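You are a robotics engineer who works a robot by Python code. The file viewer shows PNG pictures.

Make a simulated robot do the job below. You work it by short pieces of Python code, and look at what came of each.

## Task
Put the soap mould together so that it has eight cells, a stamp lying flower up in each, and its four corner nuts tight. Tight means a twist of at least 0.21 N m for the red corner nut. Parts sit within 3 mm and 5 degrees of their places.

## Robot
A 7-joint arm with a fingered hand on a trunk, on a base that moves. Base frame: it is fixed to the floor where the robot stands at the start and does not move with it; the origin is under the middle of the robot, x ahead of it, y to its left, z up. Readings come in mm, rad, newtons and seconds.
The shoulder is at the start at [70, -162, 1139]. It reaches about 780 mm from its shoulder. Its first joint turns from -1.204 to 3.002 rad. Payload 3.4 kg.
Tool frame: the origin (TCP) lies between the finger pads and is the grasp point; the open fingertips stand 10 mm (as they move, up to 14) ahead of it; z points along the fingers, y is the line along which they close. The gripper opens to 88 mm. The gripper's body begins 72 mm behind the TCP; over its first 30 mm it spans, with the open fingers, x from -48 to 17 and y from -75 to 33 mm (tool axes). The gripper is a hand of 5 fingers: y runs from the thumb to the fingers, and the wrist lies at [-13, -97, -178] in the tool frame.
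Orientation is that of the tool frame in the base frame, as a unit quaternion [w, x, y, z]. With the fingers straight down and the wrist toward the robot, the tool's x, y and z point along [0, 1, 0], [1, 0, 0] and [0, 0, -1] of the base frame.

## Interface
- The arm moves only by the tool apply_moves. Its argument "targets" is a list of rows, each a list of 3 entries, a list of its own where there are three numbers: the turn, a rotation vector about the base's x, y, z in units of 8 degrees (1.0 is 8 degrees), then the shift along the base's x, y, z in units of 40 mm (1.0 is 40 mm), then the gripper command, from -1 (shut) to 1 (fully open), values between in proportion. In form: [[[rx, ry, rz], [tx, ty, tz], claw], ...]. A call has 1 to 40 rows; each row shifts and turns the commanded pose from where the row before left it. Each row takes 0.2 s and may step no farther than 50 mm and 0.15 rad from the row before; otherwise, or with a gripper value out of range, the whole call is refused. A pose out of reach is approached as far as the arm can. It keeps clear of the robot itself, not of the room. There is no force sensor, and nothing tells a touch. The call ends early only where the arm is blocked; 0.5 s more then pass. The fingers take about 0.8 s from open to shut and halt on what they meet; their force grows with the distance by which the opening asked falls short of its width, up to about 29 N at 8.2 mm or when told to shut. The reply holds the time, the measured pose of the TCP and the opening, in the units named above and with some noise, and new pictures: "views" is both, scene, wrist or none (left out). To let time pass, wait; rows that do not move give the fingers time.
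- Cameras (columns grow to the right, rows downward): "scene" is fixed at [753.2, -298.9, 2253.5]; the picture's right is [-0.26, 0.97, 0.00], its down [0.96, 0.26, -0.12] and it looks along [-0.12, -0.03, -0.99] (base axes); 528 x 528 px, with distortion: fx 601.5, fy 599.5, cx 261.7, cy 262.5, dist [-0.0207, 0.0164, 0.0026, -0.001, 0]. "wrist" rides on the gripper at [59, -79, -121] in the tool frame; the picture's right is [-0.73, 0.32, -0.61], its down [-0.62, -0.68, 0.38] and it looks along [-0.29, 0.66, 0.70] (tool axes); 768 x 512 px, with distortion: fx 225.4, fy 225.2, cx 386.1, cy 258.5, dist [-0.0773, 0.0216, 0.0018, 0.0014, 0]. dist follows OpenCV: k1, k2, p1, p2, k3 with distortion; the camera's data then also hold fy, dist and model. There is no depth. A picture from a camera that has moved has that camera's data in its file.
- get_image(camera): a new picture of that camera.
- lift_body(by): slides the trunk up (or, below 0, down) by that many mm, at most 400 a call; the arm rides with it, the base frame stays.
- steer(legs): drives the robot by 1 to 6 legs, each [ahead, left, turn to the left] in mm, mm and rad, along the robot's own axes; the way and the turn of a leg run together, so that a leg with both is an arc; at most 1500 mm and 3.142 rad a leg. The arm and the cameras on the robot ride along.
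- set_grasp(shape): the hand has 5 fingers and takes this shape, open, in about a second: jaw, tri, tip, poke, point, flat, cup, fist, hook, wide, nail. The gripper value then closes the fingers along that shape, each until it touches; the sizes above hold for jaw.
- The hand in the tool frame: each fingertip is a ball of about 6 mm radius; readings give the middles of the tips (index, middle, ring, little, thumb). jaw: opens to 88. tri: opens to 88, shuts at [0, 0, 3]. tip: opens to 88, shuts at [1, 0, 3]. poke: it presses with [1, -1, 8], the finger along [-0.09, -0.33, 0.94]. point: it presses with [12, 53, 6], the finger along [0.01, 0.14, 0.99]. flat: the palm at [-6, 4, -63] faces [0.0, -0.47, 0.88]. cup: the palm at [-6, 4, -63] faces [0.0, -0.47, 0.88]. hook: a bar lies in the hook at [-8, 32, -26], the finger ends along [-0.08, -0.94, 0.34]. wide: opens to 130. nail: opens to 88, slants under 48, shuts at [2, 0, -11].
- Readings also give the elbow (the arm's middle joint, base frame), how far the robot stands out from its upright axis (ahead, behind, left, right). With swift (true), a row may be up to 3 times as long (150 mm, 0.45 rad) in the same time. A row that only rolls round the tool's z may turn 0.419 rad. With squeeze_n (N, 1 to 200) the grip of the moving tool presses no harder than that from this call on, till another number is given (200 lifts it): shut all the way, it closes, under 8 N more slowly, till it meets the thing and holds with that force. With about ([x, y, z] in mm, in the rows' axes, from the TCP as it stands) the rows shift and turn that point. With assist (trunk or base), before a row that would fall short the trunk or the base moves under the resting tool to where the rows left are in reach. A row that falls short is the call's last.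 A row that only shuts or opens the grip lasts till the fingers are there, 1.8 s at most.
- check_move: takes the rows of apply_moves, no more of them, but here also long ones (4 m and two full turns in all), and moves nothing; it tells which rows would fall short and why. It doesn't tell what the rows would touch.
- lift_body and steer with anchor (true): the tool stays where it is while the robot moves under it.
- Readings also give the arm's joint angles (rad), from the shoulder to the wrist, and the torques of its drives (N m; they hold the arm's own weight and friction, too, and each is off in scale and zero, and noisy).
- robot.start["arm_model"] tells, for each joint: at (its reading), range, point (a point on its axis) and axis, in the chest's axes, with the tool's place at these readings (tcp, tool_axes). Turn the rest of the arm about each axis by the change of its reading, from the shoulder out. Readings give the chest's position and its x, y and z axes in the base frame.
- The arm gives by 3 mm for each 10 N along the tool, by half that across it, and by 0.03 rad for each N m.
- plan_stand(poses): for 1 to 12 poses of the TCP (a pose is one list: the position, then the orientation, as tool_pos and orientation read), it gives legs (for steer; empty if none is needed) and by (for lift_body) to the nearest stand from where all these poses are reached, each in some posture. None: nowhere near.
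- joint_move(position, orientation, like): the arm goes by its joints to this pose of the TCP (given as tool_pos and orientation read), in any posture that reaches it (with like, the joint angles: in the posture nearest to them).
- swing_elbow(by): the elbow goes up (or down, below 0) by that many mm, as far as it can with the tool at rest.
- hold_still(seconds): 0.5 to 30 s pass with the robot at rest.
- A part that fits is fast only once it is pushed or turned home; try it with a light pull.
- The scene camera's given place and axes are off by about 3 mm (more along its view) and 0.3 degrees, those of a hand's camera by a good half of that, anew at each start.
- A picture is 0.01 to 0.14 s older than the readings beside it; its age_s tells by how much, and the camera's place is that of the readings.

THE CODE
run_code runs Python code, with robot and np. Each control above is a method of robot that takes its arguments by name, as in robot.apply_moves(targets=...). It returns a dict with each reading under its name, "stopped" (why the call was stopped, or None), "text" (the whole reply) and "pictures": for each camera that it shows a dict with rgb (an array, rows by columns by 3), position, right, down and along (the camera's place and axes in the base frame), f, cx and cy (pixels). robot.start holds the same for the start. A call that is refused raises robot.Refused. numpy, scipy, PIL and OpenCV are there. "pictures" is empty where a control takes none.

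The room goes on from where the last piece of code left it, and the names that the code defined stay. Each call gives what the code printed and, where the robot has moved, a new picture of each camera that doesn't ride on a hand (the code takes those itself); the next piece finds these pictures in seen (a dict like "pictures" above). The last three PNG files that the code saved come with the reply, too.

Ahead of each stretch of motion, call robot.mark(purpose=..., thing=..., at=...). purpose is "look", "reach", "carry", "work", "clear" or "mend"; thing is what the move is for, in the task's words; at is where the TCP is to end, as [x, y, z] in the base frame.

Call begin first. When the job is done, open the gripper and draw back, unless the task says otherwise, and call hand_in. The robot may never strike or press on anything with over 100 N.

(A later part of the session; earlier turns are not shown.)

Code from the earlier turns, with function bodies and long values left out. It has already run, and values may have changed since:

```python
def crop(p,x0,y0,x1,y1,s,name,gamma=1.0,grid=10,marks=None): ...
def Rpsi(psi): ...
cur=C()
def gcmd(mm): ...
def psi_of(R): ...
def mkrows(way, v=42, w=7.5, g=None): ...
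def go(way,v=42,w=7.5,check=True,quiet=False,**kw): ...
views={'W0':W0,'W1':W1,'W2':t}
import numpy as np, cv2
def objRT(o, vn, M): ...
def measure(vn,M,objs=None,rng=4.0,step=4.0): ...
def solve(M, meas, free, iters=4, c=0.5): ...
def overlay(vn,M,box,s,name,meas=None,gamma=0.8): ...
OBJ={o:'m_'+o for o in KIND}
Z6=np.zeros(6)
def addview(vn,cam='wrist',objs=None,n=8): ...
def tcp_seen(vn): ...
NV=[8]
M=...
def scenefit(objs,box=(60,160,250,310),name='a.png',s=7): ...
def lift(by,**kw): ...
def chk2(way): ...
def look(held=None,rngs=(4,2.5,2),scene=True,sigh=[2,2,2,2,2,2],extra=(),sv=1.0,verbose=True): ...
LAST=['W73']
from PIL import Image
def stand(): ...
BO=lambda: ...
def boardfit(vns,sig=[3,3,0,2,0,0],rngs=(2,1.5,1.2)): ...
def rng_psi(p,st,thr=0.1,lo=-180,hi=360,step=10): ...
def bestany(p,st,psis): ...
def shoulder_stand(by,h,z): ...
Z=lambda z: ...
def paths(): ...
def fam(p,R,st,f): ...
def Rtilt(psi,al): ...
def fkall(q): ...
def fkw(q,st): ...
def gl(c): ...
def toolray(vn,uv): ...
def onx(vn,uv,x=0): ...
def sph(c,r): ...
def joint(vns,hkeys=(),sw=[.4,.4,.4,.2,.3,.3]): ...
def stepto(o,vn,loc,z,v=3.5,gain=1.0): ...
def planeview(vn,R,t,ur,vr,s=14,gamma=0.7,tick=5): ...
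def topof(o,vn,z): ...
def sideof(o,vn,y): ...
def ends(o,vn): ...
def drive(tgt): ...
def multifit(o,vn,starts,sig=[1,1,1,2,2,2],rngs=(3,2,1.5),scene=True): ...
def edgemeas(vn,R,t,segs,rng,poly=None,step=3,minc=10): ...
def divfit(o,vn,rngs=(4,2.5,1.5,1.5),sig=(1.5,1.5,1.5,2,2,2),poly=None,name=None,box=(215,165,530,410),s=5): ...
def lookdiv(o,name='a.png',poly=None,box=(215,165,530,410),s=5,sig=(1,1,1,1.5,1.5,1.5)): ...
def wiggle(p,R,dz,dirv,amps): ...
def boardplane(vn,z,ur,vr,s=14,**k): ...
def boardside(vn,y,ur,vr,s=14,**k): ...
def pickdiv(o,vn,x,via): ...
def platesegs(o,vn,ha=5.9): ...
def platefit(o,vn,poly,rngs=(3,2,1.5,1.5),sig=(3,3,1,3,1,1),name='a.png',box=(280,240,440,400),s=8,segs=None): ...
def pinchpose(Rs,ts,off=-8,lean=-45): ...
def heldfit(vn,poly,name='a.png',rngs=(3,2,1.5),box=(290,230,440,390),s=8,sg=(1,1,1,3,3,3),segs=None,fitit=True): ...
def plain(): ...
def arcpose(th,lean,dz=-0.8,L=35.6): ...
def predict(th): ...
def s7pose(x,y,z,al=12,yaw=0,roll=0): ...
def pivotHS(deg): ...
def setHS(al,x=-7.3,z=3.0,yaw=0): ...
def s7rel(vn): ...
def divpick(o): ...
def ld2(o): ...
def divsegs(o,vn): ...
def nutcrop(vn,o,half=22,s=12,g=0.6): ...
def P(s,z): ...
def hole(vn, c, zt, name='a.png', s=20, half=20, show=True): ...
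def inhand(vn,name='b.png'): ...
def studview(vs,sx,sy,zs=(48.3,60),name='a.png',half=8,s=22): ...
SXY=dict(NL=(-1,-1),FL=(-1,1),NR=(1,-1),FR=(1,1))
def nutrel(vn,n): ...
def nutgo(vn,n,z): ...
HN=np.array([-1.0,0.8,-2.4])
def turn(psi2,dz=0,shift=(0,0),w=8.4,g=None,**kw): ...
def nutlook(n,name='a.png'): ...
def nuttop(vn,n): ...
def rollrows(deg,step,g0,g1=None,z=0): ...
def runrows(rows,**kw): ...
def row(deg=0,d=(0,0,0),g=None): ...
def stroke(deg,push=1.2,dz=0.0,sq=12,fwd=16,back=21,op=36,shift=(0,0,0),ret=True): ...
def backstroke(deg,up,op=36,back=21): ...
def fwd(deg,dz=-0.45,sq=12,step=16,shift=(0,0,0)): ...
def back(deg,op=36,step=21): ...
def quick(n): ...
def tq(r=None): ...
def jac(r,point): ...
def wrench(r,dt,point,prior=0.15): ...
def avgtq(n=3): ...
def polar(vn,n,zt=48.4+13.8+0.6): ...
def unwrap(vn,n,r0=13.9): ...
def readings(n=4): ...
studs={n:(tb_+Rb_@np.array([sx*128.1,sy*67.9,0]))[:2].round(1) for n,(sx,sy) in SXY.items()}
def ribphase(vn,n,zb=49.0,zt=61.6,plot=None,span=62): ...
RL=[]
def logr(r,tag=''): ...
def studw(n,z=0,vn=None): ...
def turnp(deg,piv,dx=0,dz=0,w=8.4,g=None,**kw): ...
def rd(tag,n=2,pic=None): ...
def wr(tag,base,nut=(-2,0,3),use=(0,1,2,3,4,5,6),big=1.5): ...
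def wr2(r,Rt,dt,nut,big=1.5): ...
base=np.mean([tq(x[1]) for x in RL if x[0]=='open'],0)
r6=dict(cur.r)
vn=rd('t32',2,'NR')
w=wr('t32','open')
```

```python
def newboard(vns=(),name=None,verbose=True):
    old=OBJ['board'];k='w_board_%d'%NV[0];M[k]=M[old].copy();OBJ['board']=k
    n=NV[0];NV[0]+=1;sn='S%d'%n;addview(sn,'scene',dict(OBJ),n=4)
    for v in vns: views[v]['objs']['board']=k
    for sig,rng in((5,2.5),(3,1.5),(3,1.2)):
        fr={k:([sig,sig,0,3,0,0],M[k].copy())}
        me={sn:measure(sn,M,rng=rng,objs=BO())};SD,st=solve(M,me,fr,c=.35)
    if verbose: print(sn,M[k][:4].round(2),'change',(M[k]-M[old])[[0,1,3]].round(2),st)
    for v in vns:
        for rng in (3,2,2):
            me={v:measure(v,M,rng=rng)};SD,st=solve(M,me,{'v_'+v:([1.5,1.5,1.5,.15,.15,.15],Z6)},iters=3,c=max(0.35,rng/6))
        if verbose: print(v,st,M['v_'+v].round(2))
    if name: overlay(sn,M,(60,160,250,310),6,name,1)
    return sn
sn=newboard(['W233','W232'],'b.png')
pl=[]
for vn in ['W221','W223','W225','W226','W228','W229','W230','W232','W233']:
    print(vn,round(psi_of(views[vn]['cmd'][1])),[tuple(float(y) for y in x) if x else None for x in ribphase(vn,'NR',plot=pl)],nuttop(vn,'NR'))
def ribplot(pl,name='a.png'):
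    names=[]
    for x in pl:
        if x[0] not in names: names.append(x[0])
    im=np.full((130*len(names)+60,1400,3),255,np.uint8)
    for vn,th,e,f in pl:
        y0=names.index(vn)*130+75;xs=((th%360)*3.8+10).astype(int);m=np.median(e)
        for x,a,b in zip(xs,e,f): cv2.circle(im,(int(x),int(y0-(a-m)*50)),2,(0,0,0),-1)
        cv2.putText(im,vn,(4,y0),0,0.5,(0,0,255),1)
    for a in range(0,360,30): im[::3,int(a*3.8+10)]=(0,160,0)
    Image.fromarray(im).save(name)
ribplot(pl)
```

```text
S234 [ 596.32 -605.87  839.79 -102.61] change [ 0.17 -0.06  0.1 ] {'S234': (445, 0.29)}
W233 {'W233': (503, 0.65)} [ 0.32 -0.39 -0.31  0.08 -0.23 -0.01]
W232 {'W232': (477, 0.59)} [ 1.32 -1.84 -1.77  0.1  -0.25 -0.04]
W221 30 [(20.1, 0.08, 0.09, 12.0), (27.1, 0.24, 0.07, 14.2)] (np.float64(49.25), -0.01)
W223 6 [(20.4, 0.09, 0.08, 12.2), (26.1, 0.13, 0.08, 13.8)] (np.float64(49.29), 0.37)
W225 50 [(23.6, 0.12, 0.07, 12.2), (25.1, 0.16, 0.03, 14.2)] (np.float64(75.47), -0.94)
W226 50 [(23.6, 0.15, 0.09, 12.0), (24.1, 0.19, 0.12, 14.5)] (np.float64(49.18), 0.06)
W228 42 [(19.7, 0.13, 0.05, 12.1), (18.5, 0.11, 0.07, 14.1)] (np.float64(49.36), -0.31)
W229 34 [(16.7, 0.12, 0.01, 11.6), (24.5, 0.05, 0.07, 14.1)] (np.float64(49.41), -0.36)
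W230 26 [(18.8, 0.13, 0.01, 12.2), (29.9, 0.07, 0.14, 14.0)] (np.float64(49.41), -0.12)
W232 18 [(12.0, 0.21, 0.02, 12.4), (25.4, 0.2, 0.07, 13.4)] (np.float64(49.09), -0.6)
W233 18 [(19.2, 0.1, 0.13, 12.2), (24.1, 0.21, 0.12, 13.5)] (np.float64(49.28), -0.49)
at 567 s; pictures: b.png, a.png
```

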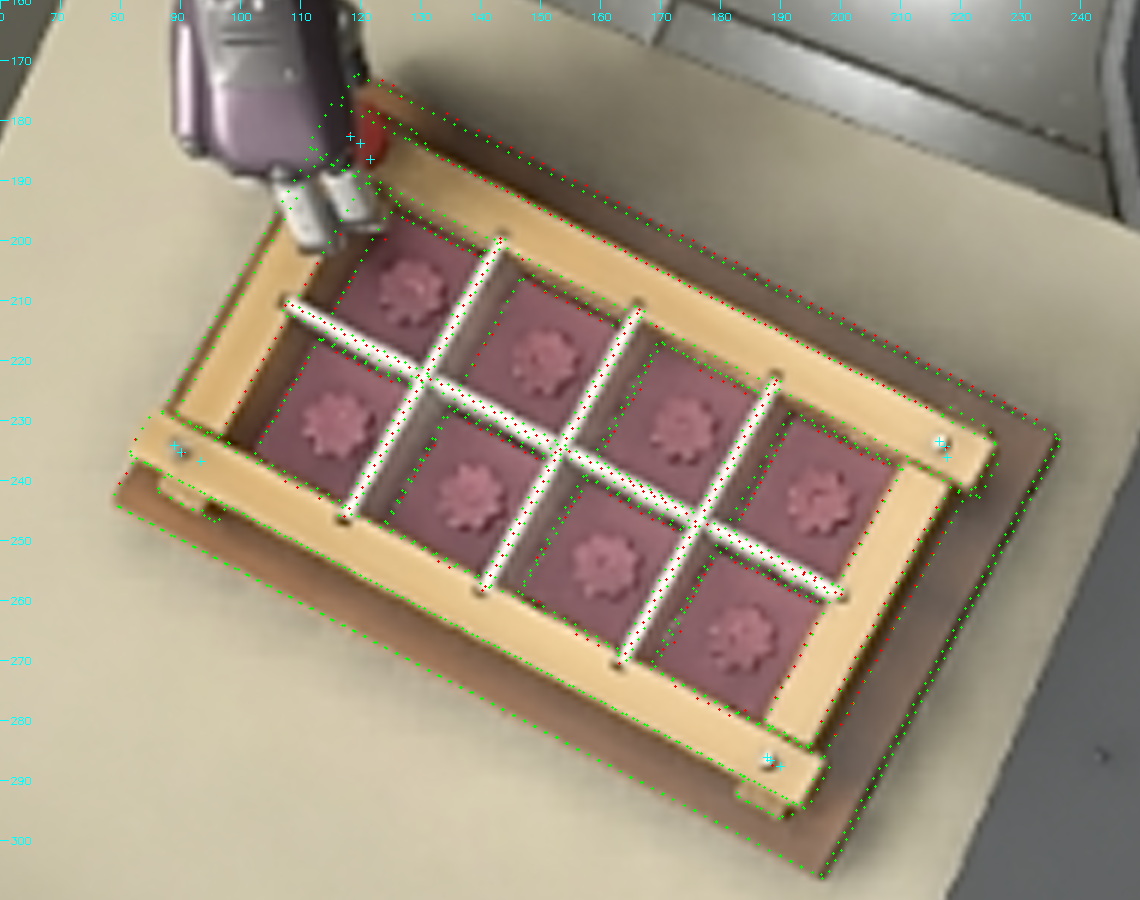

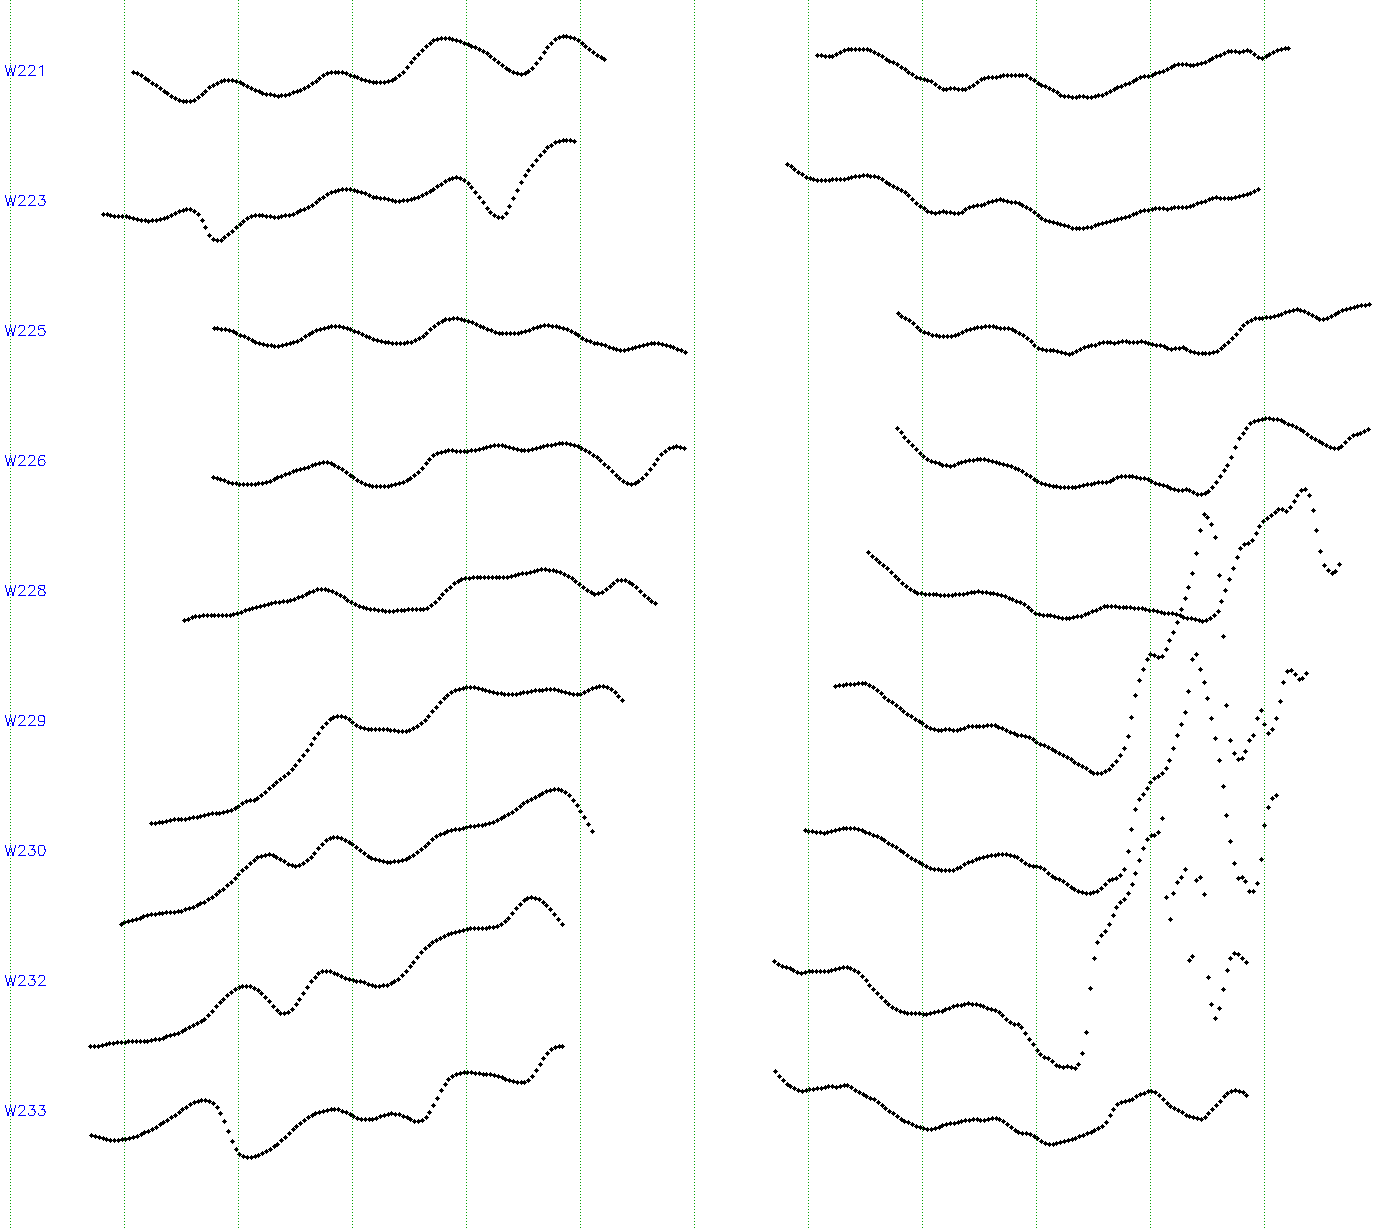

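```python
robot.mark(purpose='work',thing='red corner nut (near right): tighten',at=[float(x) for x in cur.p])
r=runrows([row(0,(0,0,0),-1)],squeeze_n=200)
r=turnp(-22,(-3.2,0.4),dx=0.5,g=-1,squeeze_n=200,quiet=True);vn=rd('f22',3,'NR')
robot.mark(purpose='clear',thing='red corner nut (near right)',at=[float(x) for x in cur.p])
r=runrows([row(0,(0,0,0),gcmd(42))],squeeze_n=20);rd('open3',2,'NR');wr('f22','open3');wr('f22','open2')
crop(views[vn],300,240,440,370,6,'a.png',0.8)
```

```text
t 568.3 pos [501.6, -713.8, 898.3] d [ 0.6 -0.9  0.4] psi 18.0 dR [ 0.3 -0.1 -0. ] gap 20.3 stopped None
   q [-0.358, 1.993, -1.599, 1.74, 1.494, 1.03, 0.353] tq [-0.23, 13.05, -2.02, -2.62, 0.37, 0.74, 0.05]
f22 dpsi 0.19 tq [0.79, 13.69, -1.38, -2.41, 0.61, 1.12, 0.08] tips [[11.4, 10.0], [-9.1, 14.4], [-5.8, -16.9]]
f22 dpsi 0.51 tq [-0.3, 13.45, -1.57, -1.64, 0.25, 0.8, 0.37] tips [[2.4, 14.2], [-10.0, 13.0], [-5.9, -18.3]]
f22 dpsi 0.27 tq [0.89, 12.11, 0.03, 0.82, -0.58, 1.14, 0.34] tips [[2.4, 14.2], [-5.8, 12.2], [-1.7, -19.2]]
      W235 stud in tool [ 2.63 -2.02 -0.72] hole [ 1.15 -0.29 -2.42] v [-1.35 -0.8  -0.25 -0.09 -0.42  0.66] dpsi 0.89
t 571.9 pos [503.4, -713.3, 898.1] d [ 1.2 -1.2  0.2] psi -4.0 dR [0.2 0.1 0. ] gap 42.4 stopped None
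   q [-0.305, 2.042, -1.597, 1.913, 1.836, 0.906, 0.349] tq [-0.32, 12.61, -2.0, -2.02, 0.19, 0.54, 0.04]
open3 dpsi 0.03 tq [-0.32, 12.61, -2.0, -2.02, 0.19, 0.54, 0.04] tips [[6.6, 27.5], [-8.1, 26.7], [0.0, -27.5]]
open3 dpsi 0.03 tq [-0.27, 12.85, -1.96, -2.0, 0.2, 0.53, 0.02] tips [[6.6, 27.5], [-8.1, 26.7], [0.0, -27.5]]
      W236 stud in tool [-1.1  -1.86 -0.24] hole [-2.79 -0.7  -2.41] v [ 0.63 -0.79  0.06  0.01 -0.21  0.6 ] dpsi 0.75
f22 F [ 2.8  1.2 -1.2] T 0.163 +- 0.038 res [ 0.05 -0.2   0.09 -0.33 -0.01 -0.01  0.  ]
f22 F [ 2.9  1.5 -0.5] T 0.173 +- 0.038 res [ 0.09 -0.08  0.01 -0.49 -0.01 -0.01  0.  ]
at 572 s; pictures: scene, a.png
```

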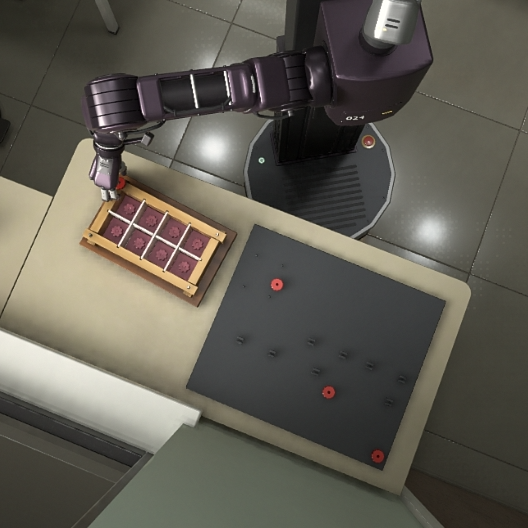

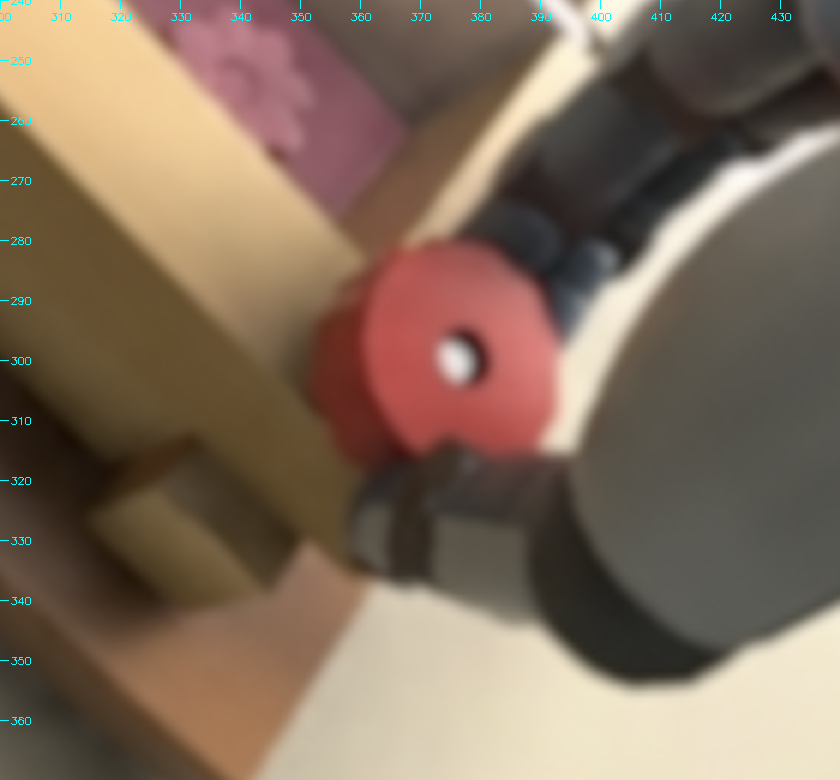

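```python
sn=newboard(['W236'])
print(ribphase('W236','NR'),nuttop('W236','NR'))
for n in SXY: studs[n]=studw(n,0,sn)[:2].round(1)
print(studs,{k:M[OBJ[k]].round(1) for k in('N2','N3','N4')})
N2=M[OBJ['N2']][:2]
for a in (0,20,40,60,80,100):
    way=[(cur.p+Z(45),-4),(P(N2,900),a),(P(N2,840),a),(P(N2,945),a),(P(studs['FR'],945),45),(P(studs['FR'],900),45)]
    print(a,chk2(way)[:200])
```

```text
S237 [ 596.24 -605.31  839.79 -102.85] change [-0.07  0.56 -0.24] {'S237': (459, 0.32)}
W236 {'W236': (704, 0.57)} [ 0.28 -0.16  0.02  0.1  -0.17  0.43]
[(np.float64(10.9), np.float64(0.05), np.float64(0.04), np.float64(12.0)), (np.float64(19.6), np.float64(0.29), np.float64(0.05), np.float64(14.2))] (np.float64(50.2), 0.73)
{'NL': array([ 558.5, -465.3]), 'FL': array([ 690.9, -495.5]), 'NR': array([ 501.6, -715.1]), 'FR': array([ 634. , -745.3])} {'N2': array([ 629. , -304.9,    0. ,    0. ,    0. ,    0. ]), 'N3': array([ 838. , -126.4,    0. ,    0. ,    0. ,    0. ]), 'N4': array([947.1,  16.4,   0. ,   0. ,   0. ,   0. ])}
0 every row is in reach
20 every row is in reach
40 every row is in reach
60 every row is in reach
80 every row is in reach
100 would fall short: row 4 (row 4: joint 1 at its end (1 is at the shoulder); short by 11.0 mm and 0.0 rad; another posture of the arm reaches the last pose; with assist the robot looks for a place from
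at 572 s; pictures: scene
```

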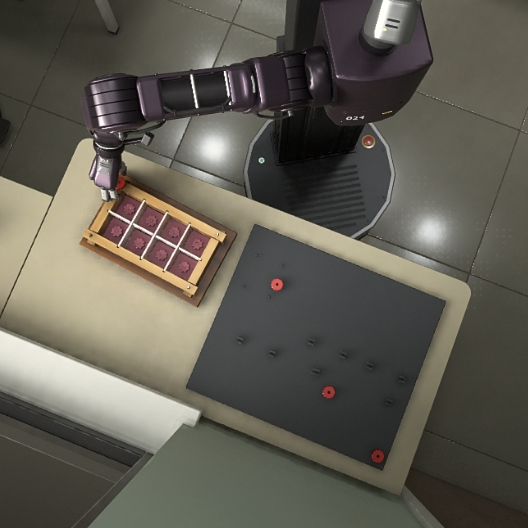

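```python
def nutboard(vn,n):
    # refit the board in this wrist view with a loose view pose
    for rng in (3,2,1.5):
        me={vn:measure(vn,M,rng=rng)};SD,st=solve(M,me,{'v_'+vn:([3,3,3,.4,.4,.6],Z6)},iters=3,c=max(0.35,rng/6))
    return st
pl=[]
for vn in ['W221','W223','W233','W236']:
    print(vn,nutboard(vn,'NR'),M['v_'+vn].round(2),[tuple(float(y) for y in x) if x else None for x in ribphase(vn,'NR',plot=pl)],nuttop(vn,'NR'))
ribplot(pl)
FR=studs['FR']
for a0,a1 in ((45,-100),(60,-100),(70,-100),(80,-100),(60,-110),(60,-120)):
    way=[(cur.p+Z(45),-4),(P(N2,900),40),(P(N2,840),40),(P(N2,945),40),(P(FR,945),a0),(P(FR,900),a0),(P(FR,900),a1),(P(FR,900),a0)]
    print(a0,a1,chk2(way)[:150])
```

```text
W221 {'W221': (443, 0.59)} [-0.72 -0.19 -0.19 -0.07 -0.36  0.08] [(21.2, 0.08, 0.09, 12.1), (27.0, 0.24, 0.07, 14.1)] (np.float64(49.08), 0.01)
W223 {'W223': (586, 0.62)} [ 0.57 -0.17 -0.05  0.11 -0.37 -0.15] [(20.7, 0.11, 0.08, 12.3), (26.5, 0.13, 0.08, 13.7)] (np.float64(49.01), 0.33)
W233 {'W233': (484, 0.57)} [ 0.44 -0.16 -1.05  0.15 -0.51  0.02] [(16.6, 0.17, 0.11, 12.4), (24.9, 0.22, 0.14, 13.0)] (np.float64(48.55), -0.8)
W236 {'W236': (672, 0.49)} [ 0.44 -0.49 -0.31  0.25 -0.21  0.55] [(9.5, 0.03, 0.04, 11.9), (19.4, 0.29, 0.05, 14.2)] (np.float64(50.25), 0.83)
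45 -100 every row is in reach
60 -100 every row is in reach
70 -100 would fall short: row 5, 6, 7, 10 (row 5: joint 5, 6 at its end (1 is at the shoulder); short by 10.0 mm and 0.017 rad; no clear posture reaches the l
80 -100 would fall short: row 5, 6, 7, 10 (row 5: joint 6 at its end (1 is at the shoulder); short by 35.0 mm and 0.052 rad; no clear posture reaches the last
60 -110 every row is in reach
60 -120 every row is in reach
at 572 s; pictures: scene, a.png
```

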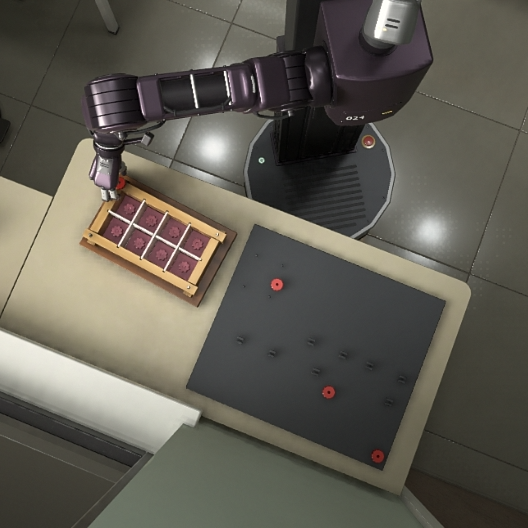

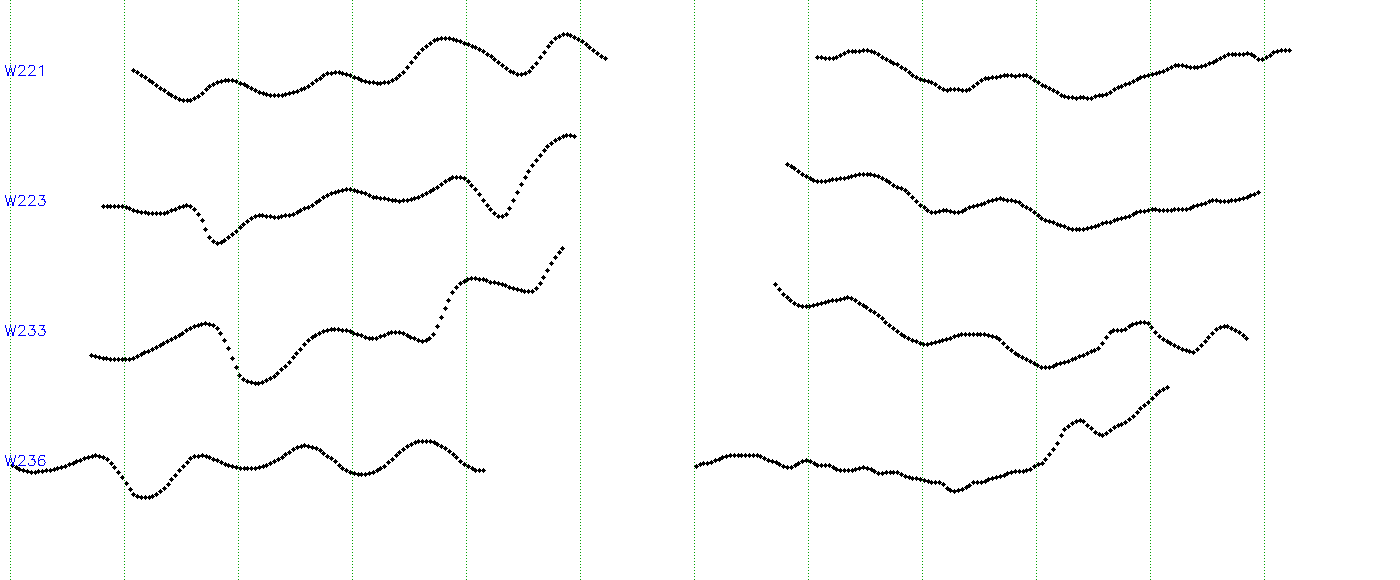

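```python
OFF=np.array([-1.2,1.3,0])
hv=P(N2,866)+OFF-Rpsi(50)@(HN*[1,1,0])
robot.mark(purpose='reach',thing='red corner nut (second)',at=[float(hv[0]),float(hv[1]),839.6])
r=go([(cur.p+Z(24),-4,gcmd(42),24),(np.array([520,-665,945.]),5),(np.array([590,-430,940.]),38),(hv+[-4,-14,24],50),(hv,50,gcmd(42),16)],squeeze_n=15)
LAST[0]=None
try: vn=look(None,scene=False)
except Exception as e: print(e);vn=plain()
c=hole(vn,N2,842.1);ps,Rs=tcp_seen(vn);print(c.round(2),(Rs.T@(c-ps)).round(2),(cur.p-ps).round(2))
crop(views[vn],280,220,460,390,5,'b.png',0.9)
```

```text
t 576.6 pos [628.2, -304.9, 866.8] d [ 1.7 -1.3  0.8] psi 49.8 dR [ 0.   0.  -0.2] gap 42.4 stopped None
   q [-1.084, 2.44, -0.014, 2.173, 2.625, 0.586, -0.635] tq [9.17, 4.06, 1.04, -0.42, 0.0, 0.56, -0.01]
W238 {'W238': (31, 0.19)} {'W238': 0} [25]
   v_W238 [ 1.31 -0.91 -0.49  0.06 -0.01  0.08] [0.38 0.24 0.46 0.12 0.14 0.14]
[ 629.33 -304.7   842.1 ] [-0.52  0.99 24.45] [-1.76  1.53 -0.55]
at 577 s; pictures: scene, a.png, b.png
```

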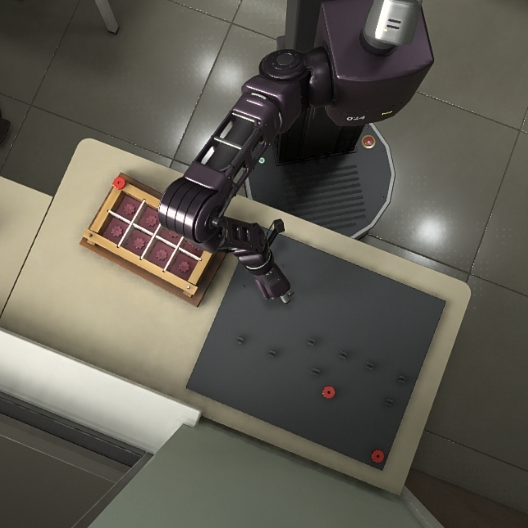

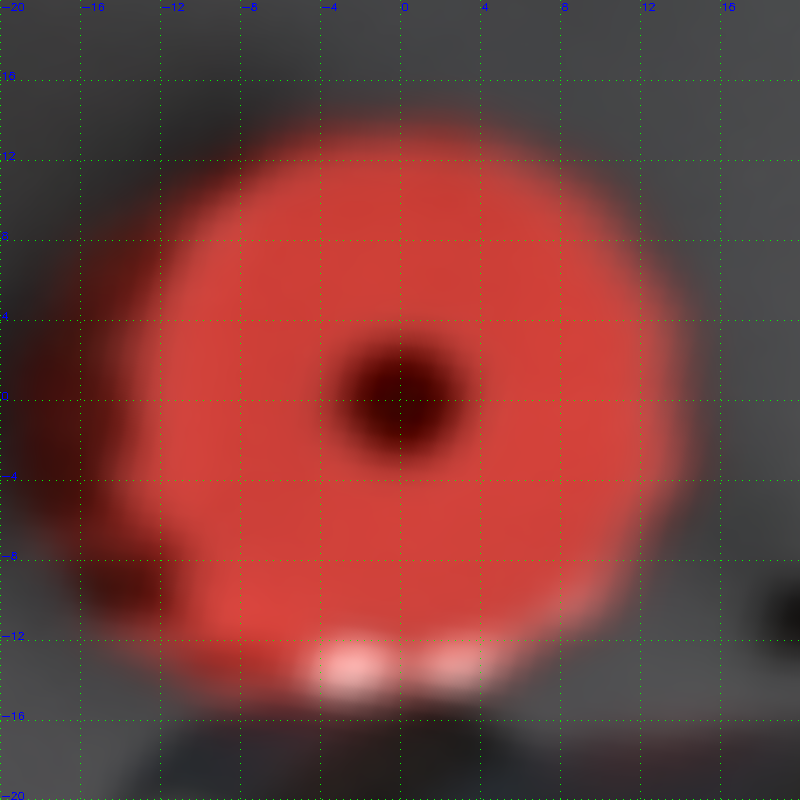

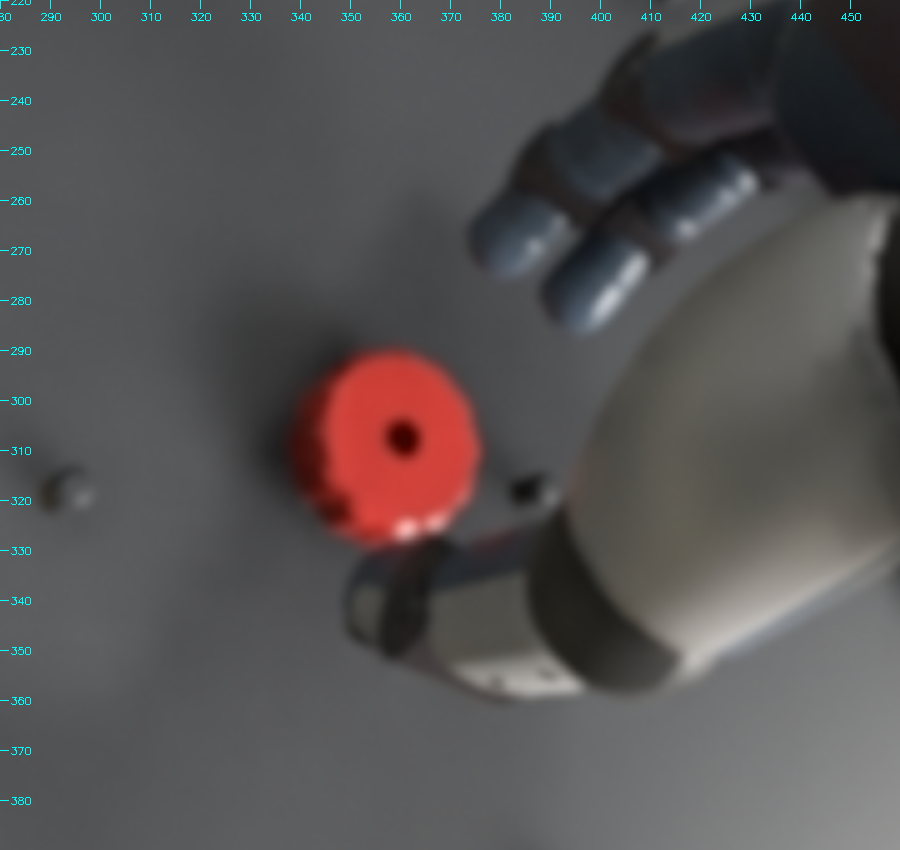

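```python
def picknut(vn,c,name):
    ps,Rs=tcp_seen(vn);t=cur.p+(np.array([c[0],c[1],839.6])-Rs@np.array([-0.8,0.8,0])-ps)
    r=go([(t+Z(9),cur.R,gcmd(38),18),(t,cur.R,gcmd(36),9)],squeeze_n=15)
    r=runrows([row(0,(0,0,0),-1)],squeeze_n=12);OBJ.pop(name,None);print(r['fingertips']);return r
r=picknut(vn,c,'N2')
HN[:]=[-0.8,0.8,-2.4]
FR=studs['FR'];hv=P(FR,932)+np.array([-1.6,1.5,0])-Rpsi(55)@(HN*[1,1,0])
if 18<r['finger_gap']<28:
    robot.mark(purpose='carry',thing='red corner nut (second)',at=[float(hv[0]),float(hv[1]),903.0])
    r=go([(cur.p+Z(24),50,-1,12),(np.array([630,-345,925.]),50),(np.array([631,-420,948.]),51),(hv+[0,25,14],55),(hv,55,-1,15)],squeeze_n=12)
    LAST[0]=None
    vn=look(None,scene=False);print(inhand(vn,None).round(2));e=nutrel(vn,'FR')
    crop(views[vn],280,220,460,390,5,'b.png',0.9)
```

```text
NOT RUN: would fall short: row 2 (row 2: joint 1 at its end (1 is at the shoulder); short by 7.0 mm and 0.0 rad; another posture of the arm reaches the last pose; with assist the robot looks for a place from which the rows are in reach)
fingertips at the last pose, as now bent (base frame): [[640.0, -279.0, 837.0], [652.0, -288.0, 837.0], [640.0, -322.0, 887.0], [647.0, -329.0, 892.0], [610.0, -325.0, 837.0]]
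t 579.0 pos [628.2, -304.7, 867.1] d [ 1.7 -1.1  1.1] psi 49.8 dR [ 0.   0.  -0.2] gap 0.0 stopped None
   q [-1.082, 2.442, -0.014, 2.175, 2.627, 0.586, -0.635] tq [8.86, 3.57, 1.28, -0.62, -0.06, 0.46, 0.03]
[[6.5, 1.9, 3.4], [-7.4, 3.0, 2.0], [-21.1, -6.7, -47.6], [-30.8, -6.7, -53.4], [-0.2, -5.6, 1.9]]
at 579 s; pictures: scene
```

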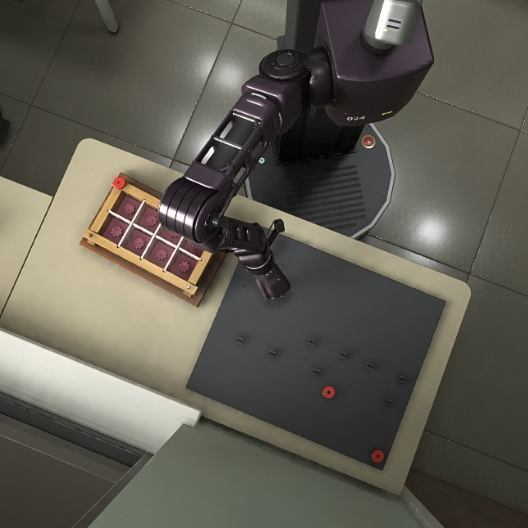

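```python
OBJ['N2']='m_N2'
def chkgo(way,v=42,w=7.5):
    rows,p,R,g=mkrows(way,v,w)
    if len(rows)>40: return 'too long'
    return robot.check_move(targets=rows)['text'].split('\n')[0][:220]
ps,Rs=tcp_seen(vn);offc=cur.p-ps
for a in (20,30,40,50,60,70):
    t=np.array([c[0],c[1],839.6])-Rpsi(a)@np.array([-0.8,0.8,0])+offc
    print(a,chkgo([(t+Z(20),a,gcmd(40),18),(t+Z(9),a,gcmd(38),18),(t,a,gcmd(36),9),(t+Z(24),a,-1,12),(np.array([630,-345,925.]),a),(np.array([631,-420,948.]),51),(hv+[0,25,14],55),(hv,55,-1,15)]))
print(cur.r['elbow'])
```

```text
20 would fall short: row 3, 4, 5, 6, 25 (row 3: joint 1, 2, 5 at its end (1 is at the shoulder); short by 2.0 mm and 0.087 rad; another posture of the arm reaches the last pose; with assist the robot looks for a place from 
30 would fall short: row 3, 4, 5 (row 3: joint 1, 2, 5 at its end (1 is at the shoulder); short by 1.0 mm and 0.052 rad; another posture of the arm reaches the last pose; with assist the robot looks for a place from which t
40 would fall short: row 4 (row 4: joint 1, 2 at its end (1 is at the shoulder); short by 11.0 mm and 0.0 rad; another posture of the arm reaches the last pose; with assist the robot looks for a place from which the rows ar
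50 would fall short: row 3 (row 3: joint 1 at its end (1 is at the shoulder); short by 7.0 mm and 0.0 rad; another posture of the arm reaches the last pose; with assist the robot looks for a place from which the rows are in
60 would fall short: row 4 (row 4: joint 1 at its end (1 is at the shoulder); short by 5.0 mm and 0.0 rad; another posture of the arm reaches the last pose; with assist the robot looks for a place from which the rows are in
70 would fall short: row 5 (row 5: joint 1 at its end (1 is at the shoulder); short by 4.0 mm and 0.0 rad; another posture of the arm reaches the last pose; with assist the robot looks for a place from which the rows are in
[586.4, -463.8, 1300.5]
at 579 s; pictures: scene
```

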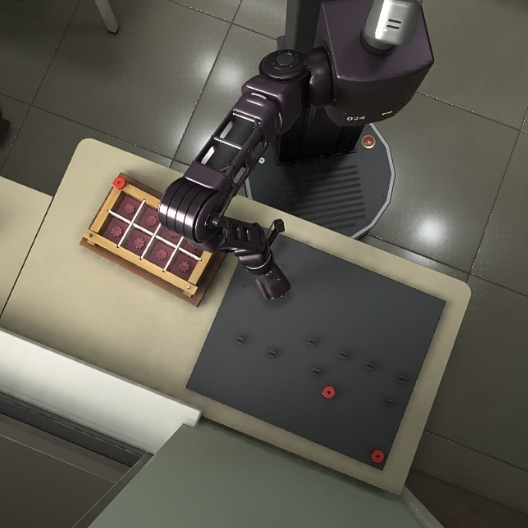

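```python
t=np.array([c[0],c[1],839.6])-Rpsi(50)@np.array([-0.8,0.8,0])+offc
robot.mark(purpose='reach',thing='red corner nut (second)',at=[float(x) for x in t])
r=go([(P(t,cur.p[2]),50,gcmd(38))],squeeze_n=20)
if r is not None and r['finger_gap']>35:
    r=lift(float(t[2]-cur.p[2]))
    vn=look(None,scene=False);c2_=hole(vn,N2,842.1,name=None);ps,Rs=tcp_seen(vn);print(c2_.round(2),(Rs.T@(c2_-ps)).round(2),ps.round(2))
    crop(views[vn],280,220,460,390,5,'b.png',0.9)
```

```text
t 580.1 pos [628.2, -304.7, 867.1] d [ 1.8 -1.4  1.1] psi 49.8 dR [ 0.   0.  -0.2] gap 37.4 stopped None
   q [-1.082, 2.442, -0.014, 2.175, 2.627, 0.586, -0.635] tq [8.84, 3.52, 1.23, -0.6, -0.1, 0.46, 0.04]
t 581.1 pos [628.6, -304.4, 841.0] d [ 2.2 -1.1  2. ] psi 49.8 dR [ 0.   0.  -0.2] gap 37.5 stopped None
   q [-1.07, 2.442, -0.016, 2.18, 2.632, 0.581, -0.639] tq [8.39, 3.82, 1.49, -0.81, -0.13, 0.56, 0.02]
[170.8, -263.5, 1180.8]
W239 {'W239': (25, 0.36)} {'W239': 0} [14, 15]
   v_W239 [-0.8   0.48 -0.65 -0.03  0.04 -0.07] [0.42 0.2  0.48 0.13 0.14 0.13]
[ 629.61 -304.84  842.1 ] [-0.97  0.03 -1.78] [ 628.85 -304.24  840.32]
at 581 s; pictures: scene, b.png
```

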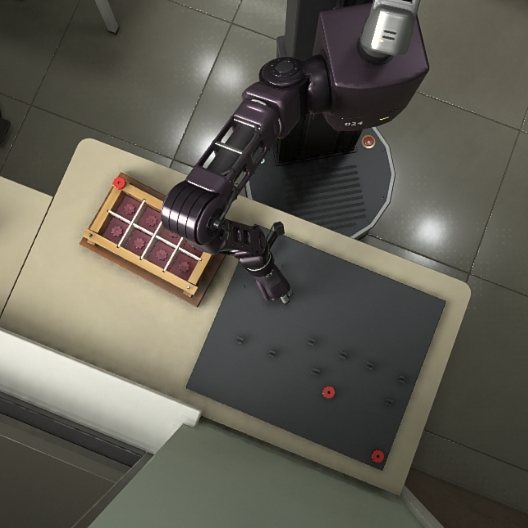

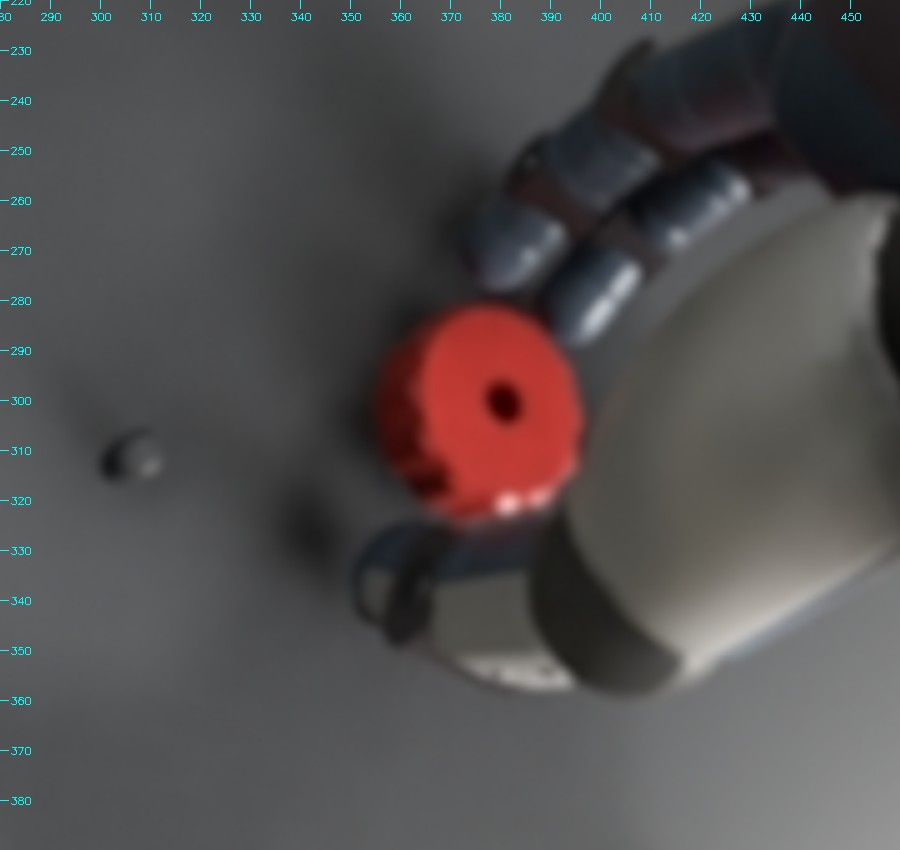

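```python
for a0,a1 in ((55,-115),(55,-100),(45,-115),(60,-120)):
    print(a0,a1,chk2([(cur.p+Z(24),50),(np.array([630,-345,925.]),50),(np.array([631,-420,948.]),51),(P(FR,945),a0),(P(FR,900),a0),(P(FR,900),a1),(P(FR,900),a0),(P(FR,900),a1)])[:160])
HN[:]=[-0.8,0.8,-1.9]
hv=P(FR,932)+np.array([-1.6,1.5,0])-Rpsi(55)@(HN*[1,1,0])
way=[(cur.p+Z(24),50,-1,12),(np.array([630,-345,925.]),50),(np.array([631,-420,948.]),51),(hv+[0,25,14],55),(hv,55,-1,15)]
ck=chkgo(way);print(ck)
if 'every row' in ck:
    r=runrows([row(0,(0,0,0),-1)],squeeze_n=12);print(r['fingertips'])
    if 18<r['finger_gap']<28:
        OBJ.pop('N2')
        robot.mark(purpose='carry',thing='red corner nut (second)',at=[float(hv[0]),float(hv[1]),903.0])
        r=go(way,squeeze_n=12)
        LAST[0]=None
        vn=look(None,scene=False);print(inhand(vn,None).round(2));e=nutrel(vn,'FR')
        crop(views[vn],280,220,460,390,5,'b.png',0.9)
```

```text
55 -115 every row is in reach
55 -100 every row is in reach
45 -115 every row is in reach
60 -120 every row is in reach
every row is in reach
t 582.6 pos [628.7, -304.5, 840.5] d [ 2.3 -1.2  1.5] psi 49.8 dR [ 0.   0.  -0.2] gap 21.2 stopped None
   q [-1.072, 2.442, -0.016, 2.178, 2.632, 0.581, -0.639] tq [8.69, 3.67, 1.3, -0.63, -0.09, 0.47, 0.03]
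[[6.9, 14.9, 3.2], [-7.1, 14.7, 3.2], [-20.7, -6.4, -51.2], [-30.0, -7.0, -55.9], [-0.3, -17.7, 2.4]]
t 587.1 pos [632.2, -745.2, 932.8] d [ 0.9 -1.2  0.8] psi 54.9 dR [ 0.1 -0.  -0.1] gap 19.9 stopped None
   q [1.192, 1.822, -1.752, 0.922, 2.686, -1.239, -1.751] tq [0.03, 6.84, 3.0, -2.14, 0.6, 0.09, -0.02]
W240 {'W240': (627, 0.35)} {'W240': 0} [455]
   v_W240 [-0.51 -1.55  0.19  0.04 -0.05 -0.01] [0.17 0.08 0.15 0.05 0.08 0.05]
[-1.88  0.05 -1.9 ]
   nut bottom rel [ 0.76 -0.04 82.67] tilt [-0.15  0.2 ]
at 587 s; pictures: scene, b.png
```

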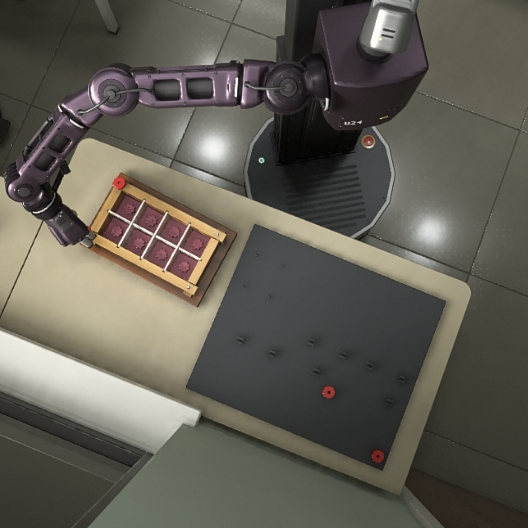

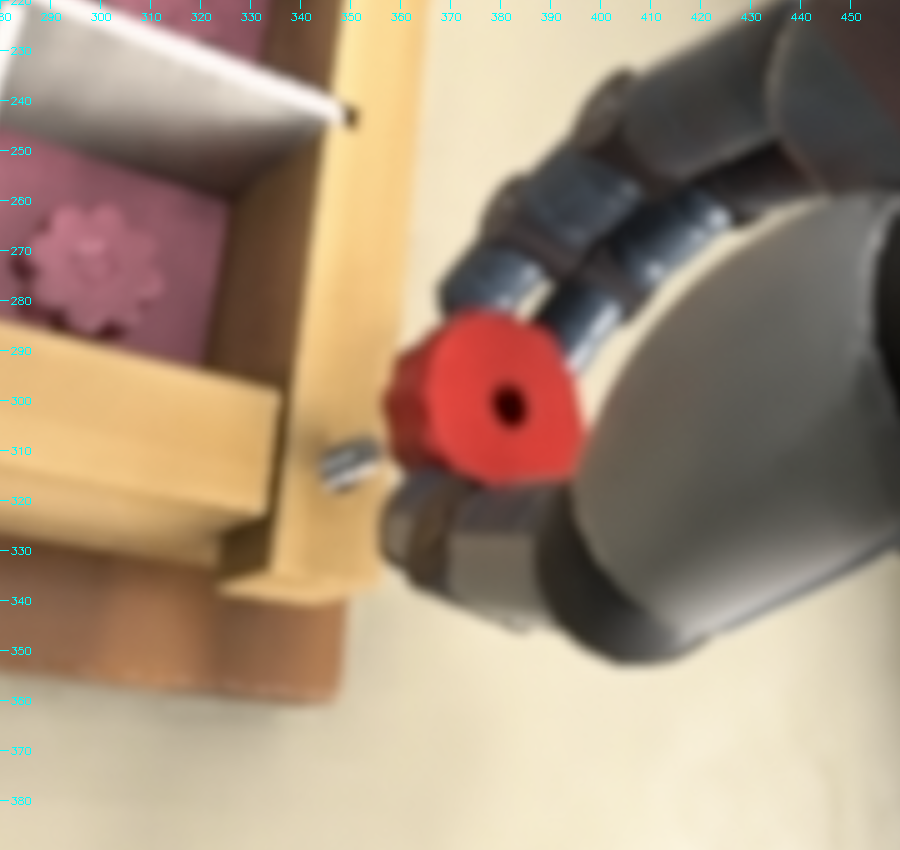

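```python
HN[:]=[-1.6,-0.25,-1.9]
studview([vn],1,1,zs=(48.4,60),name='a.png',half=8,s=22)
t=nutgo(vn,'FR',62.5)
r=go([(t+Z(6),55,-1,16),(t,55,-1,6)],squeeze_n=12)
vn,e=nutlook('FR','b.png')
```

```text
nut bottom rel [ 2.04  0.3  82.67] tilt [-0.15  0.2 ]
t 587.9 pos [633.1, -742.9, 913.9] d [ 1.7 -1.   2.1] psi 54.8 dR [ 0.1 -0.1 -0.2] gap 19.9 stopped None
   q [1.244, 1.803, -1.848, 0.916, 2.717, -1.208, -1.78] tq [0.22, 5.06, 2.85, -2.51, 0.6, -0.07, -0.02]
   nut bottom rel [-0.98 -0.15 61.56] tilt [-0.18  0.15]
   W241 v [ 0.02 -0.28 -0.    0.19 -0.07  0.05] hole in hand [-1.86  0.08 -1.9 ] psi seen-cmd -0.12 cmd-seen [-1.39  1.28 -1.42] [[7.9, 14.0, 2.9], [-6.7, 15.7, 3.0], [-0.3, -17.7, 2.4]]
at 588 s; pictures: scene, a.png, b.png
```

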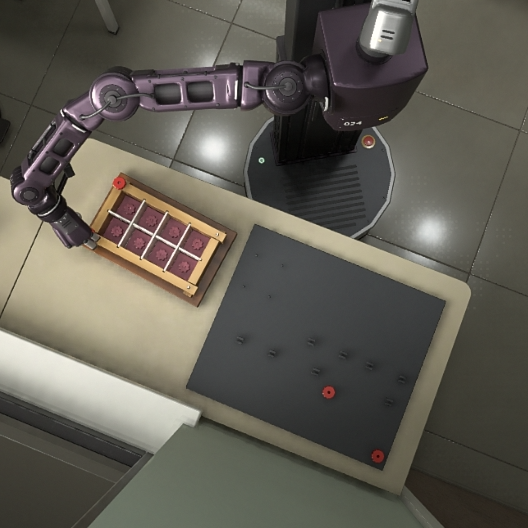

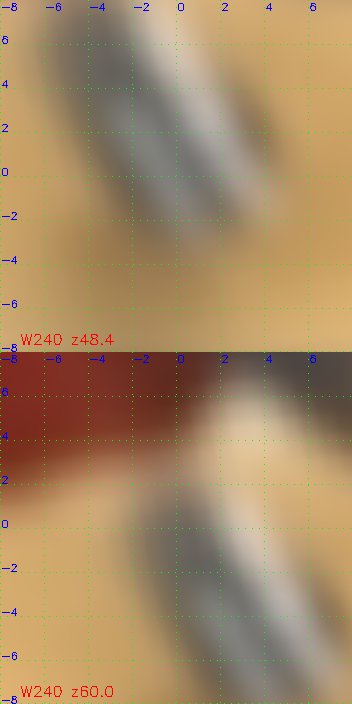

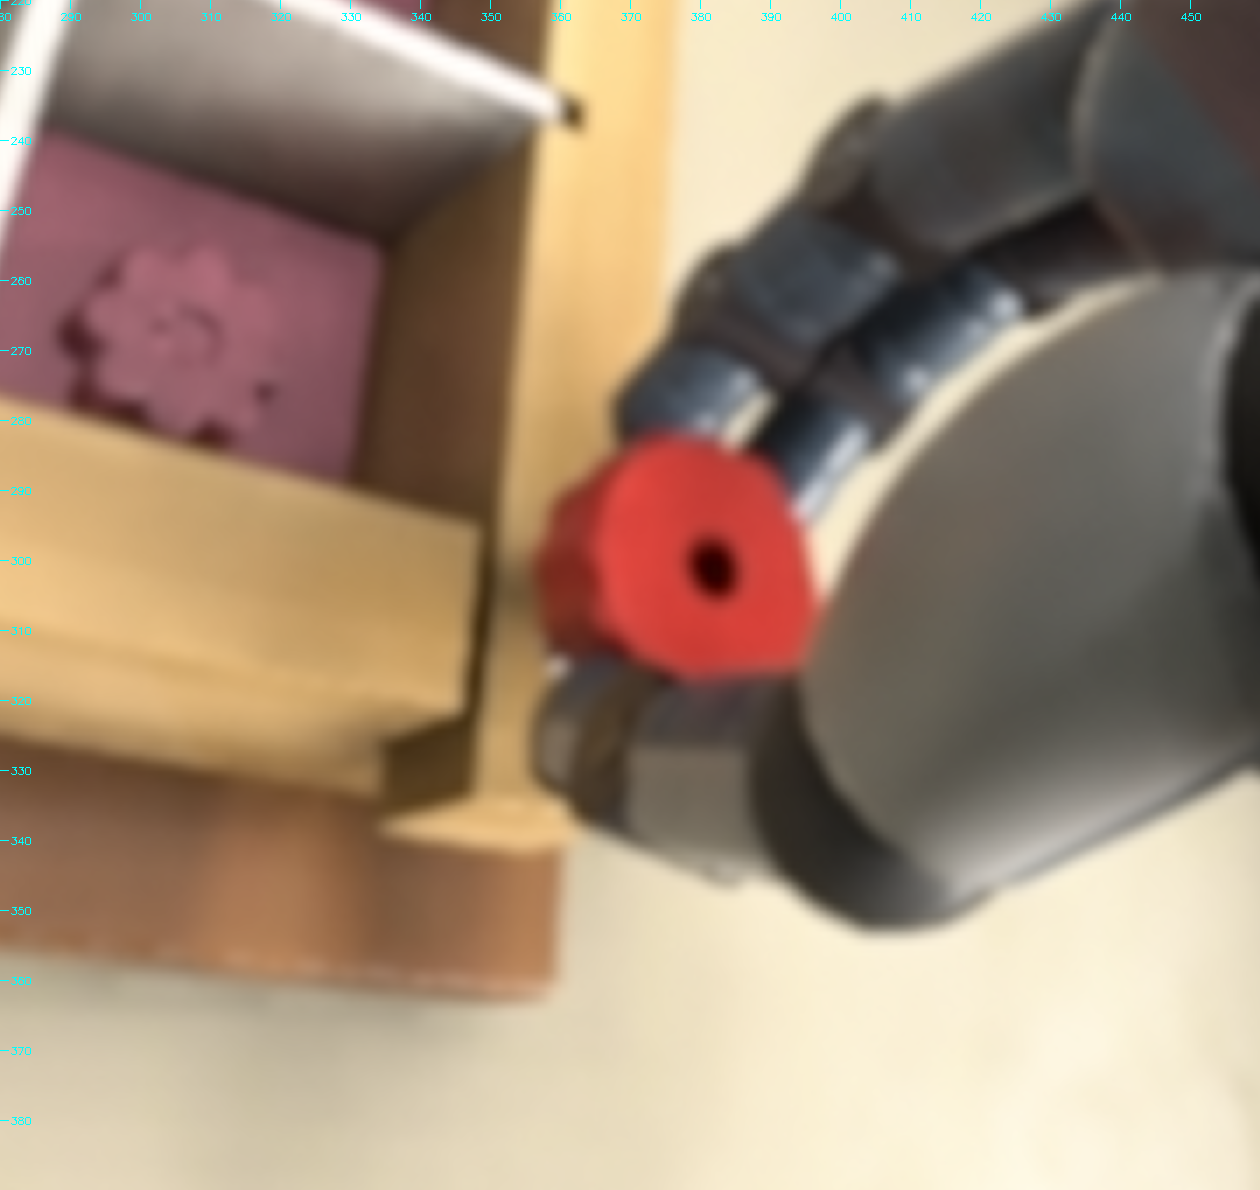

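```python
Rb_,tb_=objRT('board',vn,M)
t=cur.p+Rb_@np.array([1.35,0.3,0])
rd('pre',1)
r=go([(t-Z(0.3),55,-1,5),(t-Z(5.5),55,-1,2.0)],squeeze_n=12)
vn,e=nutlook('FR','b.png');rd('on',1);wr('on','pre');print(nuttop(vn,'FR'))
```

```text
pre dpsi -0.17 tq [0.22, 5.06, 2.85, -2.51, 0.6, -0.07, -0.02] tips [[7.9, 14.0], [-6.7, 15.7], [-0.3, -17.7]]
t 589.0 pos [633.5, -743.8, 907.7] d [ 2.1 -0.5  1.4] psi 54.9 dR [ 0.1 -0.1 -0.1] gap 19.9 stopped None
   q [1.253, 1.791, -1.881, 0.897, 2.744, -1.206, -1.803] tq [0.05, 5.1, 3.0, -2.59, 0.49, 0.05, 0.02]
   nut bottom rel [ 0.52 -0.05 56.73] tilt [-0.19  0.26]
   W242 v [-0.59 -0.43  0.5   0.13 -0.12 -0.04] hole in hand [-1.85  0.12 -1.9 ] psi seen-cmd -0.2 cmd-seen [-1.14  1.37 -2.08] [[7.9, 14.0, 2.9], [-6.7, 15.7, 3.0], [-0.3, -17.7, 2.4]]
on dpsi -0.06 tq [0.05, 5.1, 3.0, -2.59, 0.49, 0.05, 0.02] tips [[7.9, 14.0], [-6.7, 15.7], [-0.3, -17.7]]
on F [-0.2 -0.5  0.5] T 0.066 +- 0.040 res [ 0.01  0.19 -0.35 -0.12  0.01 -0.   -0.  ]
(np.float64(56.8), 0.41)
at 589 s; pictures: scene, b.png
```

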